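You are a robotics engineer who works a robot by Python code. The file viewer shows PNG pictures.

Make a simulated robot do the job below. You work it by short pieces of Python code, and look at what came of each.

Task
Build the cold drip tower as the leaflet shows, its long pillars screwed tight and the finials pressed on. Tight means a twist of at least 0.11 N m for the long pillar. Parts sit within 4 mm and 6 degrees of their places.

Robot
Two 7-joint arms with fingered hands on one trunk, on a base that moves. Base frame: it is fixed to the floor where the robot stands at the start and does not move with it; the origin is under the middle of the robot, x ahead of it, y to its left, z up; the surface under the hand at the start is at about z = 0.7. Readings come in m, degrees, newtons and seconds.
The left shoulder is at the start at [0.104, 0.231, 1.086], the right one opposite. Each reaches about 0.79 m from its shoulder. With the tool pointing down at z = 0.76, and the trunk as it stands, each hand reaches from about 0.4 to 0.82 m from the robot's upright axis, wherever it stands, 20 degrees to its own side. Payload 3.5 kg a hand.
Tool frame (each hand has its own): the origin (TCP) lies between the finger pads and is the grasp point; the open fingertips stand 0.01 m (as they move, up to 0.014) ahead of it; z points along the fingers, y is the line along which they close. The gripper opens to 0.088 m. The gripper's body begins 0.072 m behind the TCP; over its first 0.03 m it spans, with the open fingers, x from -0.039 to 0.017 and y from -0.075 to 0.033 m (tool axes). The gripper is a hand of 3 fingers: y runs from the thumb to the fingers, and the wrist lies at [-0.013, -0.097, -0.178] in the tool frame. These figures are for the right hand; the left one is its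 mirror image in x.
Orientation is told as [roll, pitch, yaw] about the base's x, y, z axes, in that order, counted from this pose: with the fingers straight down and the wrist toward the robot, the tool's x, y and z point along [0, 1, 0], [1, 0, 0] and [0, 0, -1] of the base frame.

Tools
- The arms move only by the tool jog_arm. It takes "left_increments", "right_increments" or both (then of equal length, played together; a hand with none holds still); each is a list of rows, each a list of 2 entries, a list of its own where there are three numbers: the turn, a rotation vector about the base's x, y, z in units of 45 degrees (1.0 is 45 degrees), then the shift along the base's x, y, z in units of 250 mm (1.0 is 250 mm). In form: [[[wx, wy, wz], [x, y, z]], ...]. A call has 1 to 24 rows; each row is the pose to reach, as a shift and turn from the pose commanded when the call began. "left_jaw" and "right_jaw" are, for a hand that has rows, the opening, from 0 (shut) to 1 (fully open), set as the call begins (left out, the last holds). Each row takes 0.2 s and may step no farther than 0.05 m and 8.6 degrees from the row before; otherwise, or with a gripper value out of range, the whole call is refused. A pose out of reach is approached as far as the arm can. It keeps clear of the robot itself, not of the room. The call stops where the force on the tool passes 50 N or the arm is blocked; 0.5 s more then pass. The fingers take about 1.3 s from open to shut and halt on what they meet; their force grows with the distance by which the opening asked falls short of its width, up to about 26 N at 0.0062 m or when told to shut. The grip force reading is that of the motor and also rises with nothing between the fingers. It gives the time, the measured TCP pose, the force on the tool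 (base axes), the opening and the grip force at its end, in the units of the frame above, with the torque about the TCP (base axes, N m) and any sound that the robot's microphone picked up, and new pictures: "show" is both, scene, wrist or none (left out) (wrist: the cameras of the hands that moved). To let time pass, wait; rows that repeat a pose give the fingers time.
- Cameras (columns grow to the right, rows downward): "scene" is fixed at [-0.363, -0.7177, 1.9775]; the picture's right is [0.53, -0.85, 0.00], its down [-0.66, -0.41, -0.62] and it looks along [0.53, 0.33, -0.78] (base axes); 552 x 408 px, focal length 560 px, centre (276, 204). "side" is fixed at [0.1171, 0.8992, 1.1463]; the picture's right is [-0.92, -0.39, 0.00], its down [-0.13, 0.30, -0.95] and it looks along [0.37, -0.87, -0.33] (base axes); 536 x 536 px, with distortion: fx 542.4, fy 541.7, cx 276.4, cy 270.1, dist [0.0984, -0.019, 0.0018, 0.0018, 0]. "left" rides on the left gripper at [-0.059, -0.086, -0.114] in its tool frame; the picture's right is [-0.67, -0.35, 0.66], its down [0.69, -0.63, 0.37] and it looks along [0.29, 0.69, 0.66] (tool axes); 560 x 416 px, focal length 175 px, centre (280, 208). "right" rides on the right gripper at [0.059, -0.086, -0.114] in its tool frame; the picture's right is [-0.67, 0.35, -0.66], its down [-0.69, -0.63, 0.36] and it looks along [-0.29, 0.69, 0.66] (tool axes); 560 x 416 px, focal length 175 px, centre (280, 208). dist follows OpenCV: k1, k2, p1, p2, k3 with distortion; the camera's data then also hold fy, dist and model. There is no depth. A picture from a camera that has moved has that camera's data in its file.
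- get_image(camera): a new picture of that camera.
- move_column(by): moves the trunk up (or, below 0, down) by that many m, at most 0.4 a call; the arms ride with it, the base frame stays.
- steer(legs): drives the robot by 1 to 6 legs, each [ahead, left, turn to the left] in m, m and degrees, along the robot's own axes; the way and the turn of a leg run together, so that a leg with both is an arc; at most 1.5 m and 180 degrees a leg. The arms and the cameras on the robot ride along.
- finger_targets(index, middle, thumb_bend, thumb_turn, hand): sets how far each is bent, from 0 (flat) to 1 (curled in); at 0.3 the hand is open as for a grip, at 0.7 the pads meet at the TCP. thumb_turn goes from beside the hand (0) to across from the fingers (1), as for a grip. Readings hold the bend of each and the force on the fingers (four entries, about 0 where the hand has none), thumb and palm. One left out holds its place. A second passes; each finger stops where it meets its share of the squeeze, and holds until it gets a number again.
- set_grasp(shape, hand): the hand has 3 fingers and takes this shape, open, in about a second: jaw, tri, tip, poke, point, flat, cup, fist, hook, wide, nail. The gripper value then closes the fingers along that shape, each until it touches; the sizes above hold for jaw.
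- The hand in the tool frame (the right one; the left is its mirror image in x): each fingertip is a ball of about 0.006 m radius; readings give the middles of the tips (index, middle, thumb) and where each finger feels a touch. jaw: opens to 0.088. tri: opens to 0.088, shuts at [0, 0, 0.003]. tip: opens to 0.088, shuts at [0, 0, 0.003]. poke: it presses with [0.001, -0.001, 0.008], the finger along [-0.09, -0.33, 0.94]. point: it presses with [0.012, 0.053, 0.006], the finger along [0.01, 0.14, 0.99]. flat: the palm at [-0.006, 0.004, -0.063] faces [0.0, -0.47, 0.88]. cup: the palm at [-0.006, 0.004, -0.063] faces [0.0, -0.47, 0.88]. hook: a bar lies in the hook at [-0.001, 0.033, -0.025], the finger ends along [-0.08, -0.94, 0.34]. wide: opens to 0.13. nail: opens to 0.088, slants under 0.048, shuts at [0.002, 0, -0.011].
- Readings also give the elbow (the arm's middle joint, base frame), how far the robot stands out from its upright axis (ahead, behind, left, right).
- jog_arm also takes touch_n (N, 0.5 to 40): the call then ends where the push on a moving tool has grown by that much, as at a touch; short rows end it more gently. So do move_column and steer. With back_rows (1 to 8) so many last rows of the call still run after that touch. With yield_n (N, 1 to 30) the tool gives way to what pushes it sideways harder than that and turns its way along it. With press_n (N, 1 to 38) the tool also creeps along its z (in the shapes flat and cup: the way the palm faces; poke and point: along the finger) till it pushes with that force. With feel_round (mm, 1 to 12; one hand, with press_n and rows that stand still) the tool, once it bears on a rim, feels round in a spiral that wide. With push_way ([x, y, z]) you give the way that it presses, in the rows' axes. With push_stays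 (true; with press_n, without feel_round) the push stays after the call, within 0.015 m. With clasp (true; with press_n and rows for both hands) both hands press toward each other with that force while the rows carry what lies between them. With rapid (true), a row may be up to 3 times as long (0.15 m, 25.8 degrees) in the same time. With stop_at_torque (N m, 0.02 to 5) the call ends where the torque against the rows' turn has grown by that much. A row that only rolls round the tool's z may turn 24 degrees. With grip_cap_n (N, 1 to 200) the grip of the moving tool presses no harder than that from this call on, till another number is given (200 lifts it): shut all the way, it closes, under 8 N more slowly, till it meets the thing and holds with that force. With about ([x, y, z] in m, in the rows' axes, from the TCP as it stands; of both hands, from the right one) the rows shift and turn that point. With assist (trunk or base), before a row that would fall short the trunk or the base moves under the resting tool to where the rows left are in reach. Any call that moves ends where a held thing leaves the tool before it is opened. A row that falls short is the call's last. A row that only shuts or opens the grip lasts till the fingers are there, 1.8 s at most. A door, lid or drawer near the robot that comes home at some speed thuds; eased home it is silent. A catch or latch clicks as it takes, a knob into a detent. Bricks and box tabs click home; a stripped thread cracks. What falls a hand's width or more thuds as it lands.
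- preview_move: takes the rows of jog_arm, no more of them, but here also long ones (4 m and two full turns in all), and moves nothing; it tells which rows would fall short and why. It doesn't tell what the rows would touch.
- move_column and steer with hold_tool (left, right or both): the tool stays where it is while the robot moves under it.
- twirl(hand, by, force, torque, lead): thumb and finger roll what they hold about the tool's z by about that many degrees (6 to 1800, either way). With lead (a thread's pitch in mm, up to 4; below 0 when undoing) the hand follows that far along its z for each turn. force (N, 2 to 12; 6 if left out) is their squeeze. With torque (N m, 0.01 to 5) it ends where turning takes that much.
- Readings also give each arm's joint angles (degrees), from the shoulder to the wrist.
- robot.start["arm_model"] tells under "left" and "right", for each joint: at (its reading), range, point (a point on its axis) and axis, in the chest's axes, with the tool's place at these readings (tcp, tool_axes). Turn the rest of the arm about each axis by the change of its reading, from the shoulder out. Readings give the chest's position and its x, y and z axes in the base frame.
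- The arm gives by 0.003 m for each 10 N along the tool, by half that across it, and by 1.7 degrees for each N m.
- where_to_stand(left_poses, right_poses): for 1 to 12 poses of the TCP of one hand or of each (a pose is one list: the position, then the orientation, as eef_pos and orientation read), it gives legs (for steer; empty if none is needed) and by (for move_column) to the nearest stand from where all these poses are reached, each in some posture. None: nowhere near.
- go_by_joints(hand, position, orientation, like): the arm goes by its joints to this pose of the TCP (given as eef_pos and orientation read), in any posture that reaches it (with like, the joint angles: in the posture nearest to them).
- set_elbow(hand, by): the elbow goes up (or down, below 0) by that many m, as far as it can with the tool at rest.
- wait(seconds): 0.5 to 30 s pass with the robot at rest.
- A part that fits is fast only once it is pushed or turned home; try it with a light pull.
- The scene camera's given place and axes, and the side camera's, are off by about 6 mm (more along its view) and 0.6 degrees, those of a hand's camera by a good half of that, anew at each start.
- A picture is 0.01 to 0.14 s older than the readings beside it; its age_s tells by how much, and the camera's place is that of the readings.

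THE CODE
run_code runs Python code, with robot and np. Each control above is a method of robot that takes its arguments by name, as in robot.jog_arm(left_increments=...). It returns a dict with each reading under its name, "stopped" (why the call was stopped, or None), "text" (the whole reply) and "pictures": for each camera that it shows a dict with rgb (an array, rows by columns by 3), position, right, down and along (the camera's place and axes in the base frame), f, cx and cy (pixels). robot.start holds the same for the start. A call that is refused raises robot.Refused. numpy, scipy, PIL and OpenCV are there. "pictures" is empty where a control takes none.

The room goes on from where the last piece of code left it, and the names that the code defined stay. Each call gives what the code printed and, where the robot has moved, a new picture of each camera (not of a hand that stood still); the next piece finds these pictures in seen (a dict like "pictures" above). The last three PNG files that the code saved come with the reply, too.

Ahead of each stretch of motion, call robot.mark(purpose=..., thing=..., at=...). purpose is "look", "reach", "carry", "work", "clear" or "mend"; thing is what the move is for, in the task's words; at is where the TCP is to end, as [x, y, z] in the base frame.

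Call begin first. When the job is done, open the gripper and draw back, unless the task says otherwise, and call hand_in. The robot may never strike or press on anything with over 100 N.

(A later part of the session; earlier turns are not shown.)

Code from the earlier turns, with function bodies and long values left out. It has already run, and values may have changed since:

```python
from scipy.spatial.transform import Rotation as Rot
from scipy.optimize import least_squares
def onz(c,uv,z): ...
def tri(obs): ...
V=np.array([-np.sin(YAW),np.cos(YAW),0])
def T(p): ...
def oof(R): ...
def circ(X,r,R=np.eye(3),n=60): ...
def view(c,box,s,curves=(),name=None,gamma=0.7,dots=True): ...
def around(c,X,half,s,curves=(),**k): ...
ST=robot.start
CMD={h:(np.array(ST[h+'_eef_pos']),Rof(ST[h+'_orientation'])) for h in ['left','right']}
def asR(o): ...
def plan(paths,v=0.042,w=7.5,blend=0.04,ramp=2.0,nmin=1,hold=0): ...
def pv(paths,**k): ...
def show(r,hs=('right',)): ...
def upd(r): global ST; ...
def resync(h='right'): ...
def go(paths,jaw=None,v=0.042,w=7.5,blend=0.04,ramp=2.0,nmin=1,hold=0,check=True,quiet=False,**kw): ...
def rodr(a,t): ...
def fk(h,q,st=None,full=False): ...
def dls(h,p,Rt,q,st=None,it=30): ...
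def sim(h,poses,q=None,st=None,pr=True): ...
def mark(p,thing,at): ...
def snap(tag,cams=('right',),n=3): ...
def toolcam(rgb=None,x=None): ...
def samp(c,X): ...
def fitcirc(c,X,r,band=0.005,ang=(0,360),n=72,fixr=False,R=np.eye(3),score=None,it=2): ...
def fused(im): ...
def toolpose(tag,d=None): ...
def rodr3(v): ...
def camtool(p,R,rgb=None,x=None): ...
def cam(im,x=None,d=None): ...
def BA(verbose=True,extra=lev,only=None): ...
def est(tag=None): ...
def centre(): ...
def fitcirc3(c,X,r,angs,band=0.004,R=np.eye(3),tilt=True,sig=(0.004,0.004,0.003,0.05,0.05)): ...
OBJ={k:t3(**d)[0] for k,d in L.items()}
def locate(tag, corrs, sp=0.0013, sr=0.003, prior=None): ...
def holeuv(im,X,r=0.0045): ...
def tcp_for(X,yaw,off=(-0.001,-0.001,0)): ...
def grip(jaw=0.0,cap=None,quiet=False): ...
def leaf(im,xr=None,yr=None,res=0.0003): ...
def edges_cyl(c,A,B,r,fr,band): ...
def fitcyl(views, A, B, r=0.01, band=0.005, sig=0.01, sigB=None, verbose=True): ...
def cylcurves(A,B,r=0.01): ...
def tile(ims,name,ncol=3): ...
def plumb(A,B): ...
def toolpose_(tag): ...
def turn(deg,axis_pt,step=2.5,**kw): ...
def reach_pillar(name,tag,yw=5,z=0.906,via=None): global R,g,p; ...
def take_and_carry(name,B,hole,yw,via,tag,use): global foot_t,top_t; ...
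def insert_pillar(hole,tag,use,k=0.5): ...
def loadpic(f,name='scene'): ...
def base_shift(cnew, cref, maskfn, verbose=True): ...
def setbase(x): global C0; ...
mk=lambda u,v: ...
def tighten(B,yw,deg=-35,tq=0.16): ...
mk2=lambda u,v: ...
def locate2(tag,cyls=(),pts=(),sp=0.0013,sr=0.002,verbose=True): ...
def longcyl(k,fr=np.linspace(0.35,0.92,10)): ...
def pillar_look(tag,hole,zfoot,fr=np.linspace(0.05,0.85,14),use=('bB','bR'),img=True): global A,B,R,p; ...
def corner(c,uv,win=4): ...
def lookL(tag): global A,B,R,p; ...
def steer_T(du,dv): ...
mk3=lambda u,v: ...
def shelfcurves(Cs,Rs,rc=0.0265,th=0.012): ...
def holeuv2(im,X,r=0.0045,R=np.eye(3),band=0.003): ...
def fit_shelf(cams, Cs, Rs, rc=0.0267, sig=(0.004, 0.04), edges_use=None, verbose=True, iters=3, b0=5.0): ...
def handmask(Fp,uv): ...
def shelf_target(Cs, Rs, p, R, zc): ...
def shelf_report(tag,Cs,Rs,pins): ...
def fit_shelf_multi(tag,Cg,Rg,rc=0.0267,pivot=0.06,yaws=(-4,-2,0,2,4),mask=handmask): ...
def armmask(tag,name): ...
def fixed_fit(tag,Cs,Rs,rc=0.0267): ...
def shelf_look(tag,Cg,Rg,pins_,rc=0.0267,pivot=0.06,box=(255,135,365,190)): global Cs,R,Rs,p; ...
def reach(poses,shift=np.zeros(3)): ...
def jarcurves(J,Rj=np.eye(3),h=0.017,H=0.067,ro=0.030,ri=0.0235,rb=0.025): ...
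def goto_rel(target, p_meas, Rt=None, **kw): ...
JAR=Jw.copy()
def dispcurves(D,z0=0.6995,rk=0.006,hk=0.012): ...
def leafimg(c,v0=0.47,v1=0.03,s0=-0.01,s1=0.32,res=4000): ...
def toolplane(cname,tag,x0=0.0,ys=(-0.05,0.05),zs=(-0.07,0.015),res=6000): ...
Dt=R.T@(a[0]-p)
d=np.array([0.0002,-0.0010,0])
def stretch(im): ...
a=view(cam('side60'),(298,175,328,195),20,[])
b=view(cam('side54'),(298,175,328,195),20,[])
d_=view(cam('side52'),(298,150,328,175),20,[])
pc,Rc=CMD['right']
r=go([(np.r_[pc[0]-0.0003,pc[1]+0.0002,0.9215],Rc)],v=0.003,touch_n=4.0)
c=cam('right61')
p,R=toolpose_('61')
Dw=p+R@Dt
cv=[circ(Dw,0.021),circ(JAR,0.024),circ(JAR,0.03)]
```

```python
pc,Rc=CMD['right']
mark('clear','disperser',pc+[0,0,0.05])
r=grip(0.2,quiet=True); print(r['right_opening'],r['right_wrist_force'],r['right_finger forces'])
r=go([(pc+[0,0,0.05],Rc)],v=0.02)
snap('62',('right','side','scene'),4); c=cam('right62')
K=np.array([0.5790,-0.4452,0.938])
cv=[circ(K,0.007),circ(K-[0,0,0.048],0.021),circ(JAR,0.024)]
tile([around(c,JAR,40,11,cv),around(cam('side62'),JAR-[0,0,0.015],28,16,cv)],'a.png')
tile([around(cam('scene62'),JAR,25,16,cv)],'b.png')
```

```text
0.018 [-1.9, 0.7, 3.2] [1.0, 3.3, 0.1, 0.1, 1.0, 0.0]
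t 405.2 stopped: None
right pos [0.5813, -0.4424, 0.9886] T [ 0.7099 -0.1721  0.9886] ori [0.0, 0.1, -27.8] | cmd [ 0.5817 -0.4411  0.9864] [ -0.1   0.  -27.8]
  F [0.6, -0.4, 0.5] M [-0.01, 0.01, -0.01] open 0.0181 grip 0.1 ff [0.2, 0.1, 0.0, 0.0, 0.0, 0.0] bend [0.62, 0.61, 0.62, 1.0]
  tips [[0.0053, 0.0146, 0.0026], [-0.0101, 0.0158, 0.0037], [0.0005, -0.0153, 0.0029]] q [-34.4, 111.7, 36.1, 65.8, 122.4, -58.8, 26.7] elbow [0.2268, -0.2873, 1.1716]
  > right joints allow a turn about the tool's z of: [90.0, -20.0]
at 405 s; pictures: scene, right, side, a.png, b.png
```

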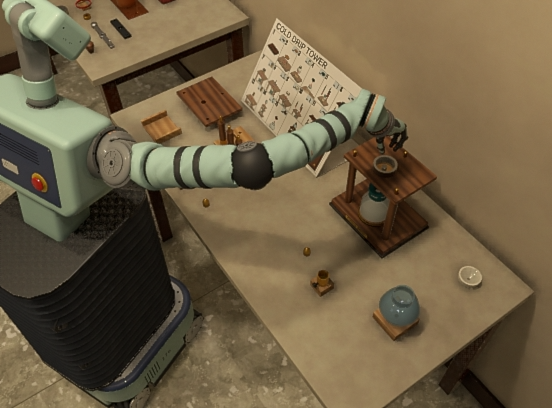

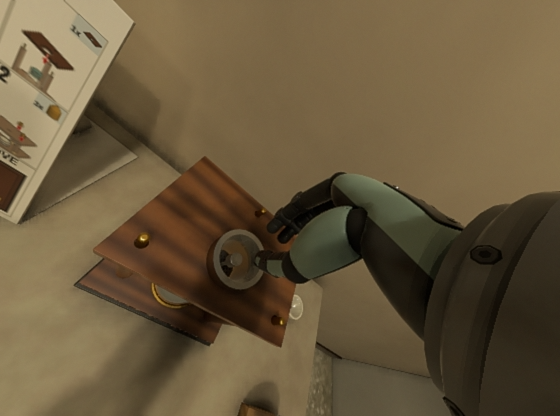

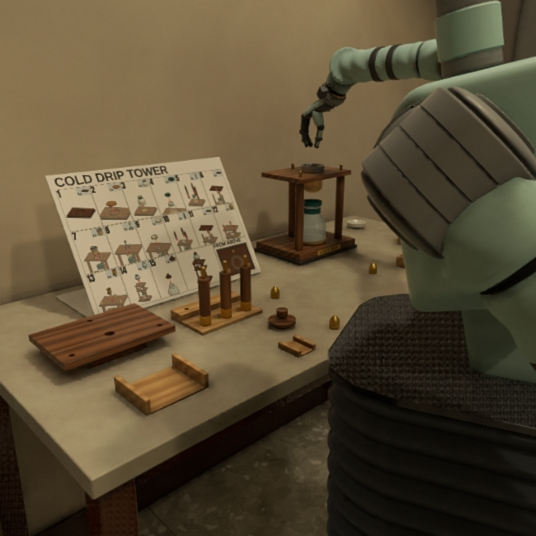

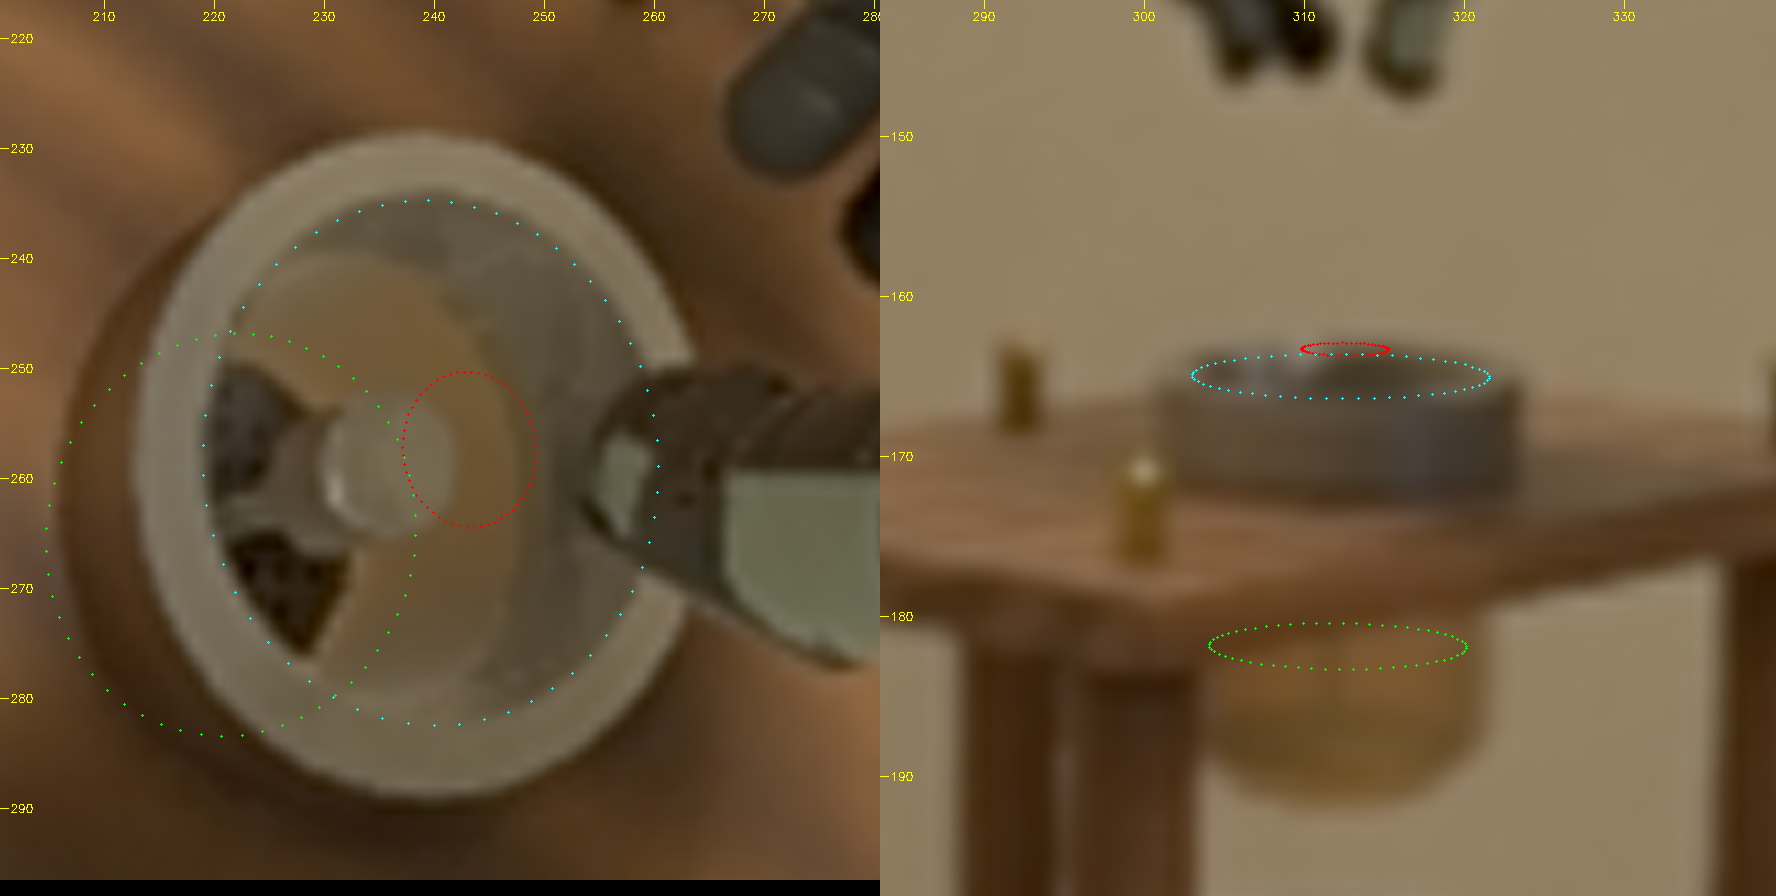

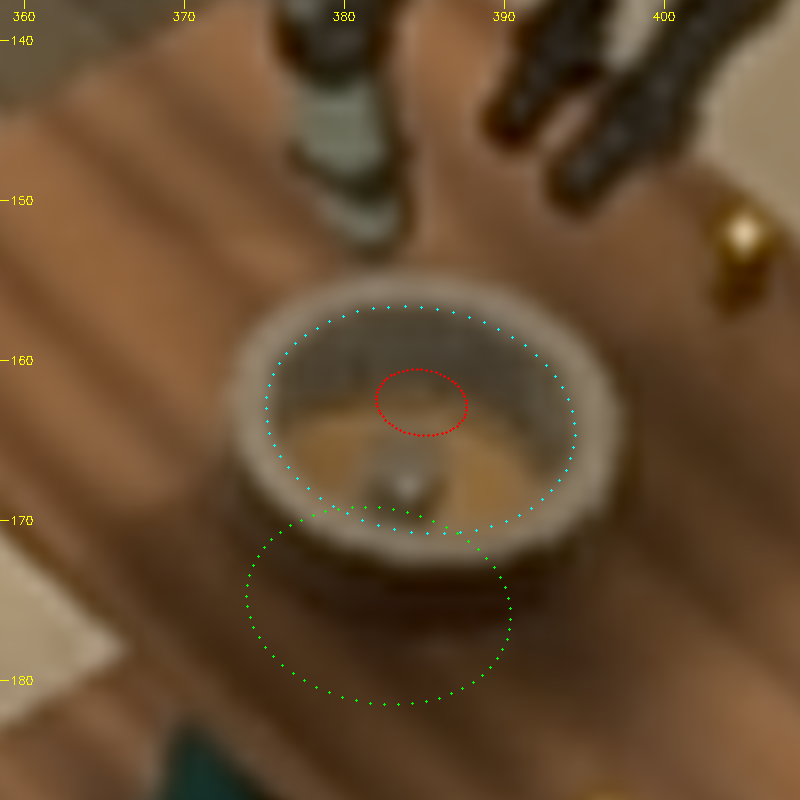

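```python
K,res=tri([(c,(235.9,259.3)),(cam('scene62'),(383.8,166.9))]); print(K,res)
b=fitcirc(c,JAR,0.030,band=0.003,ang=(-30,220),fixr=True,it=3); print('jar',b[0],b[3])
b2=fitcirc(cam('scene62'),JAR,0.024,band=0.003,it=3); print(b2[0],b2[1])
cv=[circ(K,0.007),circ(np.r_[b[0][:2],K[2]-0.048],0.021),circ(b[0],0.024)]
tile([around(c,JAR,40,11,cv),around(cam('side62'),JAR-[0,0,0.025],28,16,cv)],'a.png')
# which stands reach the dish and the tower?
base=np.r_[ST['robot x, y, heading'][:2],0]
for dv in (-0.15,-0.2,-0.25,-0.3):
    sh=dv*V; s=f'dv {dv}: '
    for yw in (-75,-60,-45,-30):
        t=reach([(CMD['right'][0]+sh,yw),(np.r_[OBJ['white_top'][:2],0.85],yw),(np.r_[OBJ['white_top'][:2],0.712],yw),(np.r_[OBJ['white_top'][:2],0.98],yw),(np.r_[JAR[:2],0.95],-28)],sh)
        s+=f" {yw}:{'X' if 'fall short' in t else 'ok'}"
    print(s)
```

```text
[ 0.5795 -0.4452  0.9223] [-0.0889  0.07    0.2379 -0.1426]
jar [ 0.5803 -0.4454  0.9337] 0.00019232050680534525
[ 0.5802 -0.4456  0.9337] 0.024229863856972296
dv -0.15:  -75:X -60:X -45:X -30:X
dv -0.2:  -75:X -60:X -45:X -30:X
dv -0.25:  -75:X -60:X -45:X -30:X
dv -0.3:  -75:X -60:X -45:X -30:X
at 405 s; pictures: scene, side, a.png
```

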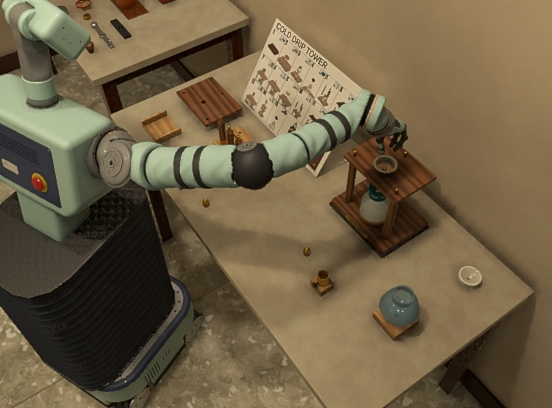

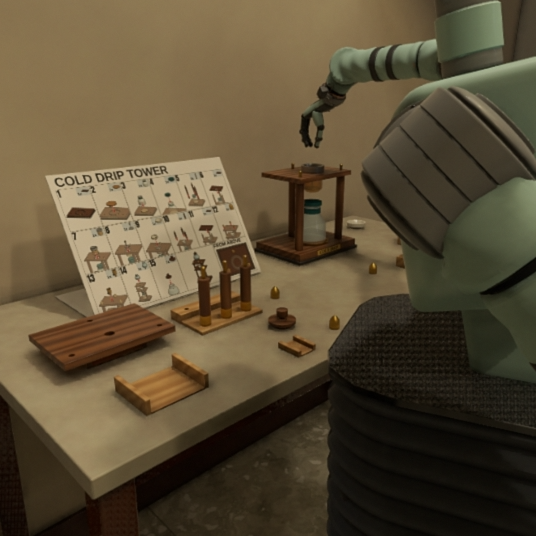

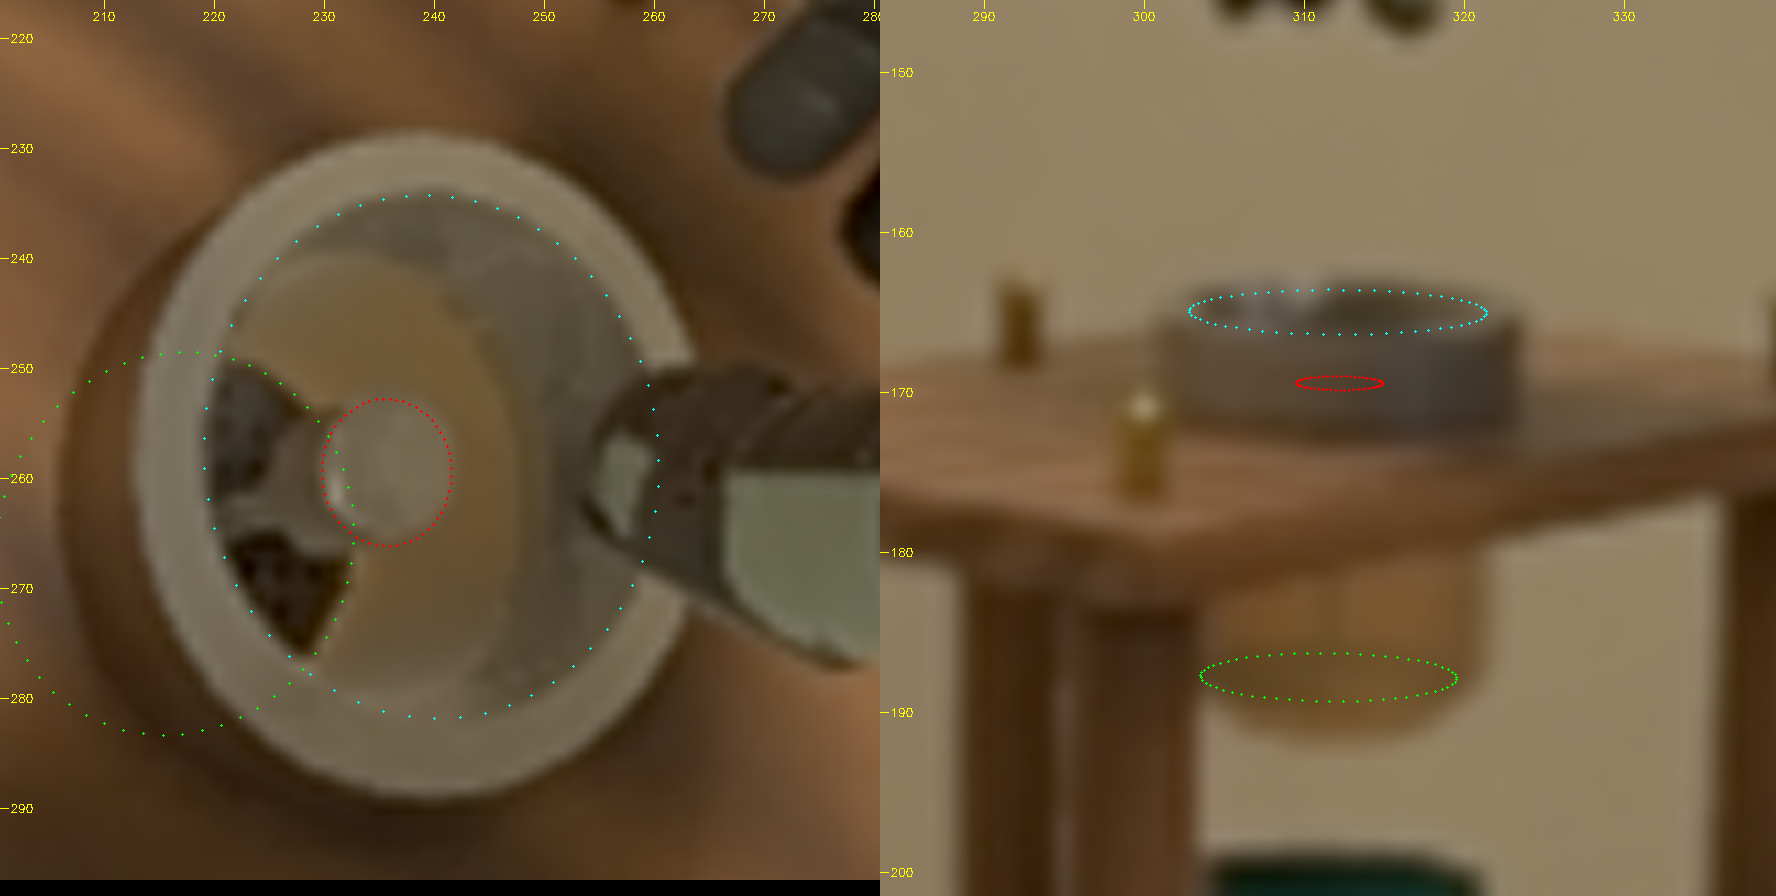

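```python
JAR=np.array([0.5801,-0.4454,0.9337])
Wd=OBJ['white_top']
for dv in (-0.25,-0.3,-0.35):
    sh=dv*V; yw=-55
    t=reach([(CMD['right'][0]+sh,yw),(np.r_[Wd[:2],0.85],yw),(np.r_[Wd[:2],0.712],yw),(np.r_[Wd[:2],0.98],yw),(np.r_[JAR[:2],0.95],-28)],sh); print(dv,t[:700]); print()
print(robot.where_to_stand(right_poses=[[*Wd[:2],0.712,0,0,-55],[*JAR[:2],0.95,0,0,-28]])['text'])
print(ST['trunk travel left (down, up)'],ST['chest position'],ST['stands out'])
```

```text
-0.25 right hand would fall short: row 2, 3, 4 (row 2: joint 1, 5 at its end (1 is at the shoulder); short by 0.052 m and 0.0 degrees; another posture of the arm reaches the last pose; with assist the robot looks for a place from which the rows are in reach)
right fingertips at the last pose, as now bent (base frame): [[0.696, -0.22, 0.948], [0.689, -0.233, 0.947], [0.667, -0.21, 0.949]]

-0.3 right hand would fall short: row 2, 3, 4 (row 2: joint 1, 2, 5 at its end (1 is at the shoulder); short by 0.03 m and 0.0 degrees; another posture of the arm reaches the last pose; with assist the robot looks for a place from which the rows are in reach)
right fingertips at the last pose, as now bent (base frame): [[0.716, -0.174, 0.948], [0.709, -0.188, 0.947], [0.687, -0.165, 0.949]]

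-0.35 right hand would fall short: row 2, 3, 4 (row 2: joint 1, 2 at its end (1 is at the shoulder); short by 0.019 m and 0.0 degrees; another posture of the arm reaches the last pose; with assist the robot looks for a place from which the rows are in reach)
right fingertips at the last pose, as now bent (base frame): [[0.736, -0.129, 0.948], [0.729, -0.142, 0.947], [0.708, -0.119, 0.949]]

legs: [[-0.075, -0.375, 0.0]]
by: -0.1
[-0.161, 0.293] [0.1333, 0.2294, 1.0789] [0.526, 0.261, 0.521, 0.713]
at 405 s; pictures: scene, side
```

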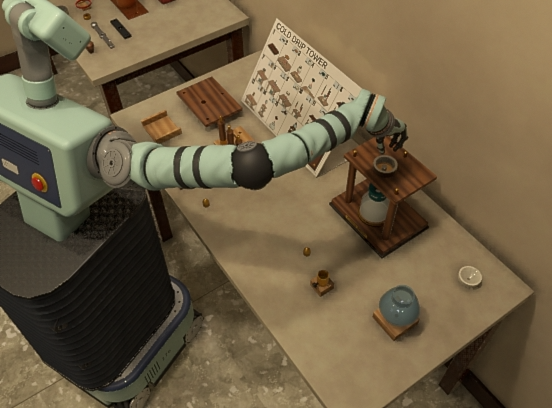

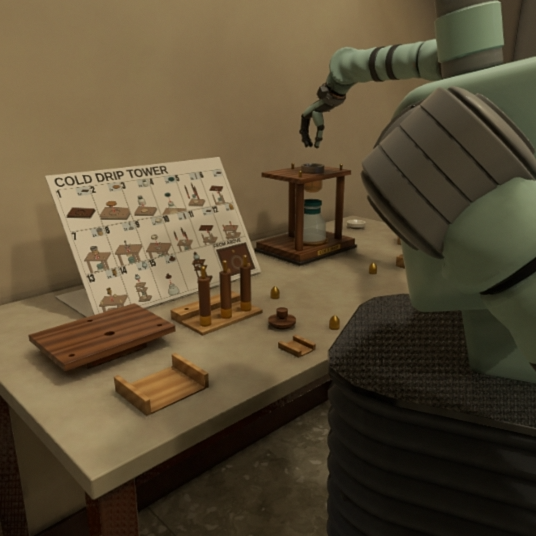

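```python
am=robot.start['arm_model']['right']
print([ (j['range'] if isinstance(j,dict) else j) for j in (am['joints'] if isinstance(am,dict) and 'joints' in am else am)] if True else '')
for dv in (-0.34,-0.38,-0.42,-0.46):
    sh=dv*V; s=f'dv {dv}: '
    for yw in (-60,-50,-40,-30,-20):
        t=reach([(CMD['right'][0]+sh,-28),(np.r_[Wd[:2],0.85],yw),(np.r_[Wd[:2],0.712],yw),(np.r_[Wd[:2],0.85],yw),(np.r_[0.55,-0.6,0.98],yw),(np.r_[JAR[:2],0.95],-20)],sh)
        s+=f" {yw}:{t.split('fall short:')[1].split(';')[0]+t.split(';')[1][:18] if 'fall short' in t else 'ok'}\n"
    print(s)
```

```text
['at', 'range', 'point', 'axis', 'slides', 'tcp', 'tool_axes']
dv -0.34:  -60: row 2, 3, 4 (row 2: joint 1, 2 at its end (1 is at the shoulder) short by 0.022 m 
 -50: row 2, 3, 4 (row 2: joint 1, 2 at its end (1 is at the shoulder) short by 0.019 m 
 -40: row 2, 3, 4 (row 2: joint 1, 5 at its end (1 is at the shoulder) short by 0.025 m 
 -30: row 2, 3, 4 (row 2: joint 1, 5 at its end (1 is at the shoulder) short by 0.04 m a
 -20: row 2, 3, 4, 5 (row 2: joint 1, 5 at its end (1 is at the shoulder) short by 0.055 m 

dv -0.38:  -60: row 2, 3, 4 (row 2: joint 1, 2 at its end (1 is at the shoulder) short by 0.019 m 
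 -50: row 2, 3, 4 (row 2: joint 1, 2 at its end (1 is at the shoulder) short by 0.013 m 
 -40: row 2, 3, 4 (row 2: joint 1, 2 at its end (1 is at the shoulder) short by 0.011 m 
 -30: row 2, 3, 4 (row 2: joint 1, 5 at its end (1 is at the shoulder) short by 0.02 m a
 -20: row 2, 3, 4 (row 2: joint 1, 5 at its end (1 is at the shoulder) short by 0.041 m 

dv -0.42:  -60: row 2, 3, 4, 6 (row 2: joint 1, 2 at its end (1 is at the shoulder) short by 0.022 m 
 -50: row 2, 3, 4, 6 (row 2: joint 1, 2 at its end (1 is at the shoulder) short by 0.014 m 
 -40: row 2, 3, 4, 6 (row 2: joint 1, 2 at its end (1 is at the shoulder) short by 0.007 m 
 -30: row 2, 3, 4, 6 (row 2: joint 1, 2 at its end (1 is at the shoulder) short by 0.007 m 
 -20: row 2, 3, 4, 6 (row 2: joint 1, 5 at its end (1 is at the shoulder) short by 0.022 m 

dv -0.46:  -60: row 2, 3, 4, 5, 6 (row 2: joint 1, 2 at its end (1 is at the shoulder) short by 0.029 m 
 -50: row 2, 3, 4, 5, 6 (row 2: joint 1, 2 at its end (1 is at the shoulder) short by 0.019 m 
 -40: row 2, 3, 4, 6 (row 2: joint 1, 2 at its end (1 is at the shoulder) short by 0.012 m 
 -30: row 2, 3, 4, 6 (row 2: joint 1, 2 at its end (1 is at the shoulder) short by 0.008 m 
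 -20: row 2, 3, 4, 6 (row 2: joint 1, 2 at its end (1 is at the shoulder) short by 0.009 m
at 405 s; pictures: scene, side
```

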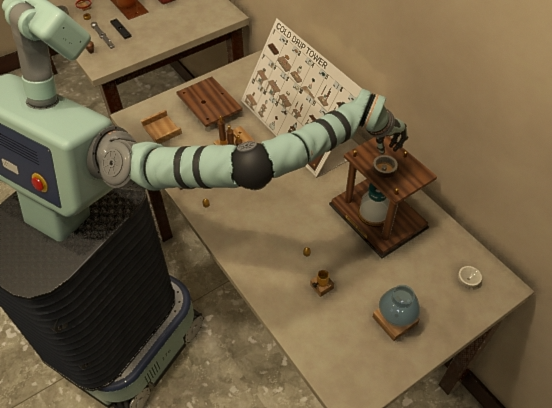

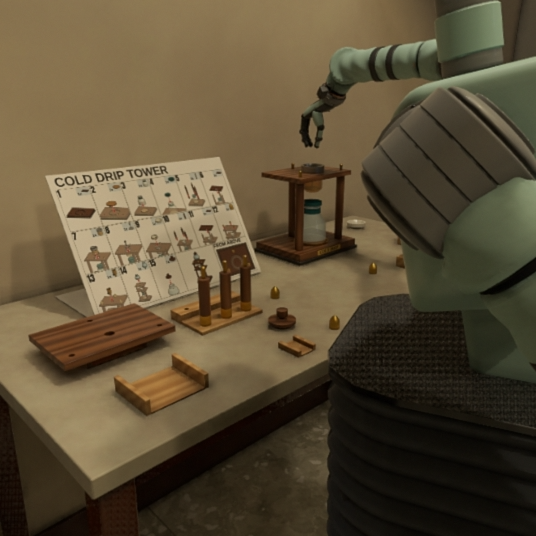

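```python
for k in am: print(k,am[k])
print(ST['chest position'],ST['chest axes'],robot.start['chest position'],robot.start['chest axes'])
```

```text
at [60.66, 146.9, -46.32, 129.64, 136.06, -46.88, 25.23]
range [[-66.0, 170.0], [-23.0, 147.0], [-147.0, 147.0], [2.0, 144.0], [-164.0, 164.0], [-164.0, 164.0], [-172.0, 172.0]]
point [[0.0366, -0.1717, 0.0008], [0.0539, -0.2361, 0.0107], [0.0034, -0.2941, 0.0581], [-0.0906, -0.4392, 0.182], [0.0026, -0.4466, 0.2034], [0.1949, -0.4185, 0.2062], [0.2379, -0.4186, 0.1718]]
axis [[-0.0011, -0.955, 0.2966], [-0.4876, -0.2585, -0.8339], [-0.5587, -0.6416, 0.5255], [-0.1107, 0.6857, 0.7194], [0.9894, 0.1446, 0.0144], [0.6205, -0.7839, -0.024], [0.7802, -0.0013, -0.6255]]
slides [False, False, False, False, False, False, False]
tcp [0.3327, -0.4061, 0.0578]
tool_axes [[0.0009, 1.0, -0.0011], [0.9691, -0.0006, 0.2467], [0.2467, -0.0013, -0.9691]]
[0.1333, 0.2294, 1.0789] [[0.9741, 0.0038, -0.2262], [-0.0037, 1.0, 0.0011], [0.2262, -0.0002, 0.9741]] [0.0459, -0.0015, 1.0671] [[0.9696, 0.0003, -0.2446], [0.0, 1.0, 0.0012], [0.2446, -0.0012, 0.9696]]
at 405 s; pictures: none, as the robot has not moved
```

```python
AQ=np.array(am['at']); AP=np.array(am['point']); AX=np.array(am['axis']); RNG=np.array(am['range'])
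def fk(q,chest=None):
    Cp,Cr=chest if chest is not None else (np.array(ST['chest position']),np.array(ST['chest axes']).T)
    Rm=np.eye(3); t=np.zeros(3); pts=[]
    for k in range(7):
        pts.append(Rm@AP[k]+t)
        Rk=rodr3(AX[k]/np.linalg.norm(AX[k])*np.radians(q[k]-AQ[k])); t=t+Rm@(AP[k]-Rk@AP[k]); Rm=Rm@Rk
    return Cp+Cr@(Rm@np.array(am['tcp'])+t), Cr@Rm@np.array(am['tool_axes']).T, [Cp+Cr@x for x in pts]
pp,RR,pts=fk(ST['right_joint angles']); print(pp,oof(RR),pts[3],ST['right_elbow'],ST['right_eef_pos'])
def iks(p,o,shift=np.zeros(3),n=40,margin=2,seed=0):
    Rt=asR(o); rs=np.random.RandomState(seed); out=[]; ch=(np.array(ST['chest position'])+shift,np.array(ST['chest axes']).T)
    for k in range(n):
        q0=RNG[:,0]+margin+rs.rand(7)*(RNG[:,1]-RNG[:,0]-2*margin); q0[4]=60+rs.rand()*90; q0[5]=-rs.rand()*100; q0[6]=rs.randn()*20
        def f(q):
            a,b,_=fk(q,ch); return np.r_[(a-p)*1000,Rot.from_matrix(b@Rt.T).as_rotvec(degrees=True)*3]
        s=least_squares(f,q0,bounds=(RNG[:,0]+margin,RNG[:,1]-margin),max_nfev=40)
        if s.cost<0.5: out.append(np.r_[s.x,fk(s.x,ch)[2][3]])
    out=np.array(out)
    return out[np.argsort(out[:,9])] if len(out) else out
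np.set_printoptions(linewidth=200)
o=iks(CMD['right'][0],-28,n=24); print('now'); print(o.round(2))
for dv in (-0.30,-0.37):
    o=iks(np.r_[Wd[:2],0.712],-50,dv*V,n=16); print(dv); print(o.round(2))
```

```text
[ 0.5791 -0.4418  0.9913] [ -0.0021  -0.1278 -27.7863] [ 0.2261 -0.2877  1.1727] [0.2268, -0.2873, 1.1716] [0.5813, -0.4424, 0.9886]
now
[[  55.92   51.89   52.76   71.94   54.83 -129.54   25.13    0.38   -0.22    0.98]
 [  44.41   61.     41.07   71.34   71.06 -122.31   34.05    0.33   -0.26    0.98]
 [  38.89   66.3    35.37   71.01   77.65 -116.29   36.53    0.3    -0.27    0.99]
 [  37.73   67.51   34.15   70.94   78.98 -114.83   36.92    0.3    -0.28    0.99]
 [  71.98   43.48   68.81   72.54   26.15 -126.83    5.18    0.43   -0.18    1.  ]
 [  28.85   77.57   24.64   70.34   88.75 -101.94   38.42    0.26   -0.3     1.03]
 [  27.33   79.46   22.95   70.24   90.42  -99.45   38.42    0.26   -0.3     1.03]
 [  19.59   90.03   13.64   69.67   99.65  -85.4    37.18    0.24   -0.31    1.08]
 [  13.67  101.44    2.16   69.22  110.56  -70.45   33.43    0.23   -0.3     1.13]
 [ 108.53   41.51  105.02   72.68  -41.05  -90.09  -40.01    0.47   -0.12    1.15]
 [  69.94  110.24  -66.81   72.49  118.6   -59.03   28.59    0.23   -0.29    1.17]
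 [  84.09  110.31  -80.86   72.79  117.84  -58.88   28.55    0.23   -0.29    1.17]
 [ -60.05  112.2    61.62   64.27  120.92  -58.24   26.86    0.23   -0.29    1.17]
 [ 106.5   110.3  -103.03   72.74  116.6   -58.68   28.43    0.23   -0.29    1.17]
 [ -33.42  112.77   32.98   65.66  123.54  -57.04   26.3     0.23   -0.29    1.18]
 [ -14.5   127.27   -9.24   66.84  152.19  -42.11    9.01    0.26   -0.25    1.23]
 [ 144.05   62.65  140.73   71.23   43.95   42.37  107.53    0.37   -0.17    1.27]]
-0.3
[[  51.74   47.4    35.47   24.86   18.57  -55.46   24.39    0.26   -0.48    0.95]
 [  49.66   51.47   15.57   24.65   34.85  -54.21   30.32    0.25   -0.49    0.95]
 [  49.18   55.67   -4.15   24.59   50.2   -51.67   35.06    0.24   -0.5     0.96]
 [  50.01   58.95  -20.46   24.7    62.35  -48.83   38.02    0.24   -0.5     0.97]
 [  51.3    61.1   -32.4    24.84   70.99  -46.45   39.62    0.24   -0.51    0.97]
 [  58.1    65.5   -68.27   25.33   96.61  -38.47   41.11    0.25   -0.51    0.99]
 [  60.66   66.08  -78.76   25.42  104.49  -36.06   40.43    0.25   -0.51    1.  ]
 [  66.     66.13  -99.67   25.43  121.85  -31.48   37.12    0.26   -0.51    1.01]
 [  67.94   65.78 -107.46   25.38  129.17  -29.92   35.09    0.26   -0.51    1.01]
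 [  68.73   65.82 -110.38   25.85  131.4   -29.14   34.74    0.26   -0.5     1.01]
 [  70.54   64.94 -118.59   25.25  140.71  -27.92   31.35    0.27   -0.5     1.01]]
-0.37
[[  48.75   35.68   38.85   44.3    12.52  -67.82   34.43    0.23   -0.5     0.9 ]
 [  47.43   37.51   33.61   44.2    16.7   -68.     37.29    0.22   -0.51    0.9 ]
 [  64.49   26.49   82.78   44.91  -24.11  -58.47    9.04    0.28   -0.45    0.93]
 [  43.33   51.09   -1.2    43.88   42.19  -64.37   53.61    0.2    -0.55    0.93]
 [  43.36   51.82   -3.08   43.88   43.42  -63.98   54.33    0.2    -0.56    0.93]
 [  47.53   62.28  -34.1    44.22   61.4   -55.72   63.8     0.2    -0.58    0.97]
 [  48.31   63.12  -37.23   44.28   62.98  -54.78   64.52    0.2    -0.58    0.97]
 [  60.91   69.42  -74.08   44.87   79.64  -43.1    70.28    0.22   -0.58    1.01]
 [  69.62   69.98  -95.15   44.94   89.01  -36.13   71.4     0.23   -0.58    1.03]
 [  73.24   69.57 -103.94   44.89   93.39  -33.12   71.28    0.23   -0.57    1.04]
 [  75.17   69.18 -108.75   44.85   95.99  -31.45   71.01    0.24   -0.57    1.04]
 [  86.93   62.84 -143.91   44.27  125.69  -18.92   60.12    0.27   -0.55    1.06]
 [  87.03   62.74 -144.28   44.26  126.18  -18.8    59.85    0.27   -0.55    1.06]]
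at 405 s; pictures: none, as the robot has not moved
```

```python
mark('reach','white dish lid',np.r_[Wd[:2],0.715])
r=upd(robot.set_elbow(hand='right',by=-0.13)); show(r)
for dv in (-0.28,-0.31,-0.34):
    sh=dv*V; s=f'dv {dv}: '
    for yw in (-60,-50,-40,-30):
        t=reach([(CMD['right'][0]+sh,-28),(np.r_[Wd[:2],0.85],yw),(np.r_[Wd[:2],0.710],yw),(np.r_[Wd[:2],0.85],yw),(np.r_[0.55,-0.6,0.98],-30),(np.r_[JAR[:2],0.95],-10)],sh)
        s+=f" {yw}:{t.split('fall short:')[1].split(';')[0]+t.split(';')[1][:18] if 'fall short' in t else 'ok'}\n"
    print(s)
```

```text
t 405.7 stopped: None
right pos [0.5813, -0.4424, 0.9883] T [ 0.7099 -0.1721  0.9883] ori [0.0, 0.1, -27.8] | cmd [ 0.5817 -0.4411  0.9864] [ -0.1   0.  -27.8]
  F [0.4, 0.4, 0.1] M [-0.04, 0.01, -0.01] open 0.0181 grip 0.1 ff [0.1, 0.0, 0.0, 0.1, 0.1, 0.0] bend [0.62, 0.61, 0.62, 1.0]
  tips [[0.0053, 0.0146, 0.0026], [-0.0101, 0.0158, 0.0037], [0.0005, -0.0153, 0.0029]] q [-34.4, 111.7, 36.1, 65.9, 122.4, -58.8, 26.8] elbow [0.2268, -0.2873, 1.1716]
  > right hand out of reach, approached as far as the arm can: row 1
dv -0.28:  -60: row 2, 3, 4 (row 2: joint 1, 5 at its end (1 is at the shoulder) short by 0.041 m 
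 -50: row 2, 3, 4 (row 2: joint 1, 5 at its end (1 is at the shoulder) short by 0.044 m 
 -40: row 2, 3, 4, 5 (row 2: joint 1, 5 at its end (1 is at the shoulder) short by 0.053 m 
 -30: row 2, 3, 4, 5 (row 2: joint 1, 5 at its end (1 is at the shoulder) short by 0.065 m 

dv -0.31:  -60: row 2, 3, 4 (row 2: joint 1, 2, 5 at its end (1 is at the shoulder) short by 0.03 m a
 -50: row 2, 3, 4 (row 2: joint 1, 5 at its end (1 is at the shoulder) short by 0.031 m 
 -40: row 2, 3, 4 (row 2: joint 1, 5 at its end (1 is at the shoulder) short by 0.04 m a
 -30: row 2, 3, 4 (row 2: joint 1, 5 at its end (1 is at the shoulder) short by 0.05 m a

dv -0.34:  -60: row 2, 3, 4 (row 2: joint 1, 2 at its end (1 is at the shoulder) short by 0.022 m 
 -50: row 2, 3, 4 (row 2: joint 1, 2 at its end (1 is at the shoulder) short by 0.019 m 
 -40: row 2, 3, 4 (row 2: joint 1, 5 at its end (1 is at the shoulder) short by 0.025 m 
 -30: row 2, 3, 4 (row 2: joint 1, 5 at its end (1 is at the shoulder) short by 0.04 m a
at 406 s; pictures: scene, side
```

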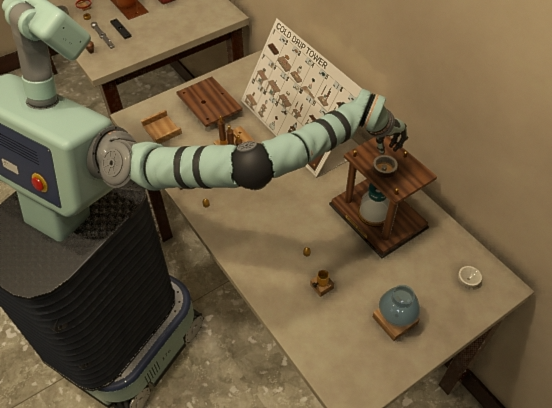

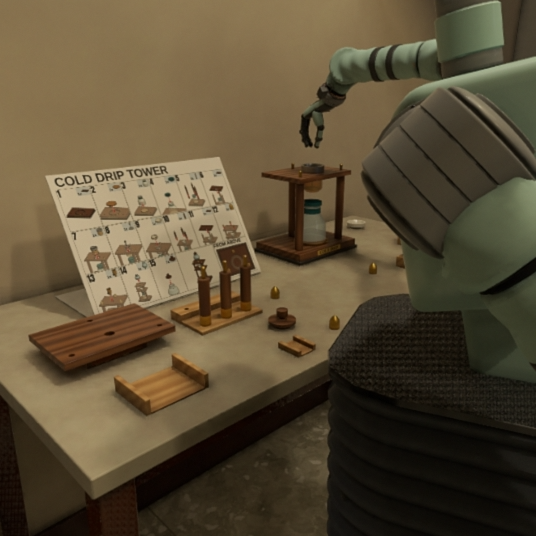

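```python
dv=-0.33; sh=dv*V
ch=(np.array(ST['chest position'])+sh,np.array(ST['chest axes']).T)
q0=np.array(ST['right_joint angles'])
for yw in (-45,):
    o=iks(np.r_[Wd[:2],0.80],yw,sh,n=16); print(o.round(2))
    for q1 in o[[0,len(o)//3,2*len(o)//3],:7]:
        print('to',q1.round())
        for s in np.linspace(0,1,7):
            a,b,pts=fk(q0+(q1-q0)*s,ch); print('   ',T(a).round(3),oof(b).round(),'elbow',T(pts[3]).round(2))
```

```text
[[ 45.27  49.27  26.51  50.78  38.12 -80.4   35.67   0.22  -0.52   0.93]
 [ 45.05  49.68  25.64  50.76  38.85 -80.23  36.11   0.22  -0.52   0.93]
 [ 43.71  52.59  19.56  50.66  43.8  -78.89  39.02   0.21  -0.53   0.94]
 [ 65.21  33.07  74.84  51.74  -7.12 -76.45   5.41   0.29  -0.44   0.95]
 [ 41.8   61.02   1.96  50.51  56.73 -73.46  45.86   0.2   -0.55   0.96]
 [ 43.21  69.04 -16.84  50.62  68.26 -66.34  50.7    0.19  -0.57   0.99]
 [ 43.74  70.15 -19.78  50.67  69.86 -65.19  51.26   0.19  -0.57   1.  ]
 [ 53.97  78.91 -51.45  51.34  84.33 -53.38  54.7    0.19  -0.58   1.04]
 [ 58.18  80.42 -60.74  51.54  87.91 -50.2   55.02   0.2   -0.58   1.05]
 [ 60.21  80.97 -64.97  51.61  89.48 -48.79  55.08   0.2   -0.58   1.06]
 [ 62.84  81.52 -70.25  51.71  91.42 -47.06  55.09   0.2   -0.57   1.06]
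 [ 65.08  81.88 -74.64  51.75  93.04 -45.64  55.01   0.2   -0.57   1.07]
 [ 74.33  82.41 -92.18  51.84  99.72 -40.07  54.13   0.21  -0.57   1.08]]
to [ 45.  49.  27.  51.  38. -80.  36.]
    [ 0.708 -0.502  0.991] [  0.  -0. -28.] elbow [ 0.32 -0.5   1.17]
    [ 0.7   -0.578  1.005] [ -1.  -6. -34.] elbow [ 0.3  -0.53  1.14]
    [ 0.692 -0.631  0.981] [ -0.  -9. -41.] elbow [ 0.3  -0.54  1.09]
    [ 0.694 -0.65   0.931] [  1.  -9. -46.] elbow [ 0.31 -0.53  1.03]
    [ 0.713 -0.627  0.871] [  2.  -6. -49.] elbow [ 0.33 -0.5   0.98]
    [ 0.745 -0.563  0.822] [  2.  -2. -48.] elbow [ 0.37 -0.45  0.95]
    [ 0.784 -0.466  0.8  ] [  0.  -0. -45.] elbow [ 0.41 -0.39  0.93]
to [ 42.  61.   2.  51.  57. -73.  46.]
    [ 0.708 -0.502  0.991] [  0.  -0. -28.] elbow [ 0.32 -0.5   1.17]
    [ 0.699 -0.571  0.991] [ -0.  -4. -36.] elbow [ 0.31 -0.53  1.14]
    [ 0.692 -0.615  0.961] [  1.  -5. -42.] elbow [ 0.3  -0.54  1.1 ]
    [ 0.695 -0.628  0.912] [  2.  -4. -47.] elbow [ 0.31 -0.53  1.06]
    [ 0.713 -0.605  0.859] [  2.  -2. -49.] elbow [ 0.33 -0.51  1.01]
    [ 0.745 -0.549  0.818] [  2.  -0. -48.] elbow [ 0.37 -0.48  0.98]
    [ 0.784 -0.466  0.8  ] [  0.  -0. -45.] elbow [ 0.4  -0.43  0.96]
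to [ 58.  80. -61.  52.  88. -50.  55.]
    [ 0.708 -0.502  0.991] [  0.  -0. -28.] elbow [ 0.32 -0.5   1.17]
    [ 0.7   -0.56   0.969] [  1.  -1. -37.] elbow [ 0.31 -0.52  1.15]
    [ 0.696 -0.592  0.927] [  3.  -0. -45.] elbow [ 0.31 -0.53  1.12]
    [ 0.701 -0.594  0.877] [  4.   1. -49.] elbow [ 0.33 -0.52  1.09]
    [ 0.719 -0.568  0.832] [  4.   3. -50.] elbow [ 0.35 -0.51  1.07]
    [ 0.747 -0.523  0.803] [  3.   3. -49.] elbow [ 0.38 -0.48  1.05]
    [ 0.784 -0.466  0.8  ] [  0.  -0. -45.] elbow [ 0.41 -0.45  1.05]
at 406 s; pictures: none, as the robot has not moved
```

```python
mark('reach','white dish lid',np.r_[Wd[:2],0.715])
r=steer_T(0.003,-0.33)
```

```text
[-0.13016047321602492, -0.30326102817899375, -0.1] [-0.0363, -0.0679, -0.0] [-0.006  -0.0768  0.    ] None
t 408.0 stopped: None
right pos [0.4497, -0.743, 0.9897] T [ 0.71   -0.5002  0.9897] ori [-0.2, 0.1, -28.1] | cmd [ 0.4499 -0.742   0.9899] [ -0.1   0.1 -28. ]
  F [0.0, -0.3, 0.1] M [-0.02, 0.02, 0.0] open 0.0181 grip 0.0 ff [0.0, 0.0, 0.0, 0.0, 0.0, 0.0] bend [0.62, 0.61, 0.62, 1.0]
  tips [[0.0053, 0.0146, 0.0026], [-0.0101, 0.0158, 0.0037], [0.0005, -0.0153, 0.0029]] q [-34.3, 111.8, 36.2, 66.0, 122.2, -58.9, 27.0] elbow [0.0951, -0.5879, 1.1737]
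at 408 s; pictures: scene, right, left, side
```

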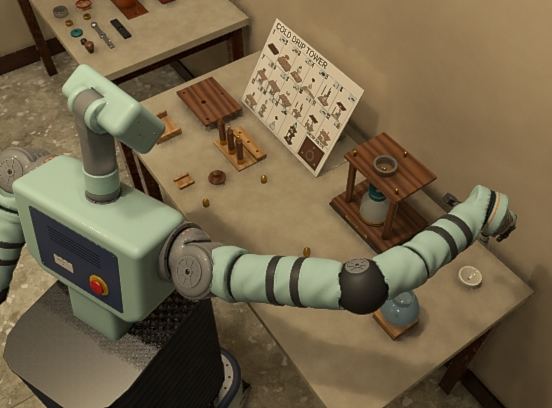

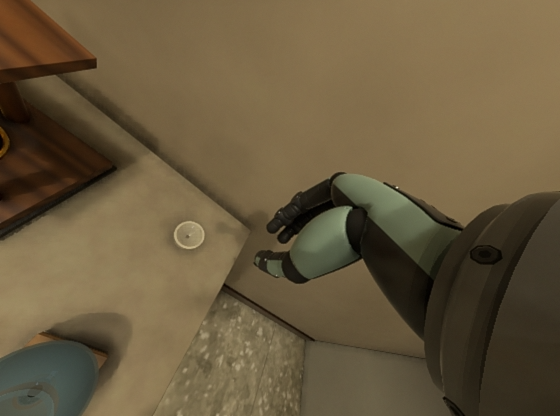

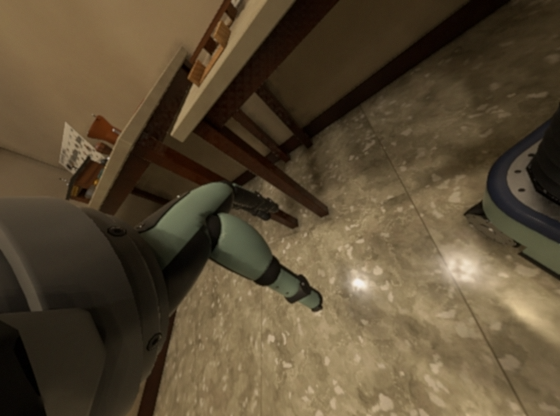

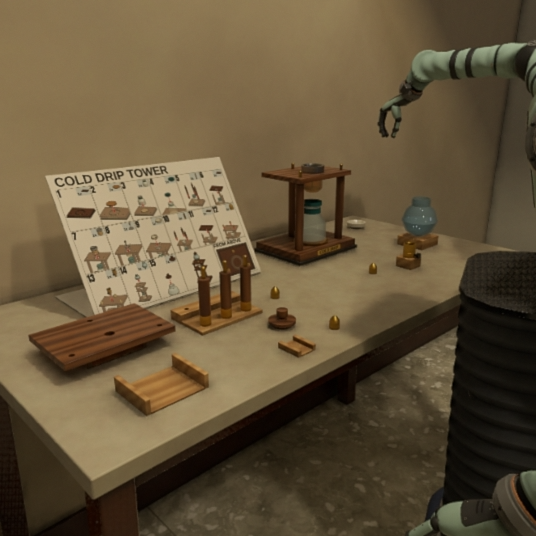

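```python
snap('63',('right','side','scene'),3); c=cam('right63')
print('room corner',T(onz(c,(306,341),0.0)),T(onz(c,(420,357),0.0)),'table corner',T(onz(c,(249,230),0.6995)))
a=fitcirc(c,Wd,0.029,band=0.005,it=3); b=fitcirc(cam('scene63'),Wd,0.029,band=0.004,it=3); print(a[0],a[1],b[0],b[1])
def dishcurves(X,r=0.029,h=0.0185,rf=0.02): return [circ(X,r),circ(X-[0,0,h],rf)]
tile([around(c,Wd,24,14,dishcurves(Wd)),around(cam('scene63'),Wd,20,14,dishcurves(Wd)),around(cam('side63'),Wd,16,18,dishcurves(Wd))],'a.png')
```

```text
room corner [ 0.894  -1.6563  0.    ] [ 1.4549 -4.0066  0.    ] table corner [ 0.8926 -0.5822  0.6995]
[ 0.5312 -0.7406  0.7182] 0.02915373289299149 [ 0.5326 -0.7413  0.7182] 0.02914116110445074
at 408 s; pictures: a.png
```

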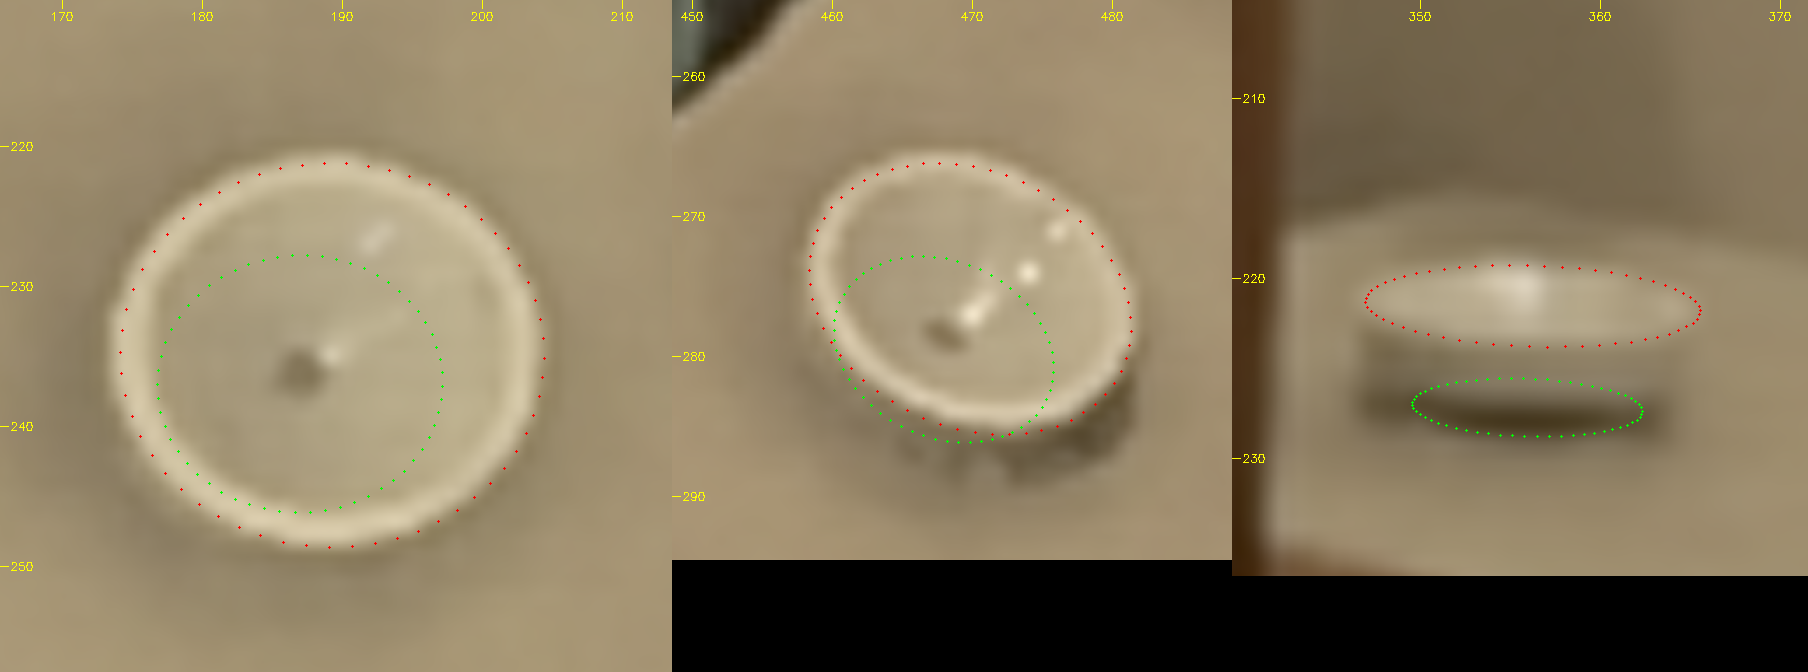

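```python
Wd=np.array([0.5315,-0.7410,0.7182]); yw=-45.0
hov=tcp_for(np.r_[Wd[:2],0.79],yw)
mark('reach','white dish lid',np.r_[hov[:2],0.715])
r=upd(robot.go_by_joints(hand='right',position=[float(x) for x in hov],orientation=[0,0,yw],like=[43.7,70,-20,50.7,70,-65,51]))
CMD['right']=(hov,asR(yw)); show(r)
snap('64',('right','side','scene'),3); c=cam('right64'); p,R=toolpose_('64'); print(p,oof(R))
tile([around(c,Wd,40,12,dishcurves(Wd))],'a.png')
```

```text
t 410.3 stopped: None
right pos [0.5334, -0.7402, 0.7903] T [ 0.7855 -0.4641  0.7903] ori [0.0, 0.2, -45.3] | cmd [ 0.5329 -0.741   0.79  ] [  0.   0. -45.]
  F [0.7, -0.7, -0.3] M [0.0, 0.02, -0.02] open 0.0181 grip 0.1 ff [0.0, 0.0, 0.0, 0.0, 0.0, 0.0] bend [0.62, 0.61, 0.62, 1.0]
  tips [[0.0053, 0.0146, 0.0026], [-0.0101, 0.0158, 0.0037], [0.0005, -0.0153, 0.0029]] q [43.4, 69.5, -19.3, 50.7, 69.0, -64.8, 51.4] elbow [0.1938, -0.5647, 0.9914]
[ 0.5334 -0.74    0.7899] [  0.0615   0.2084 -45.2539]
at 410 s; pictures: scene, right, side, a.png
```

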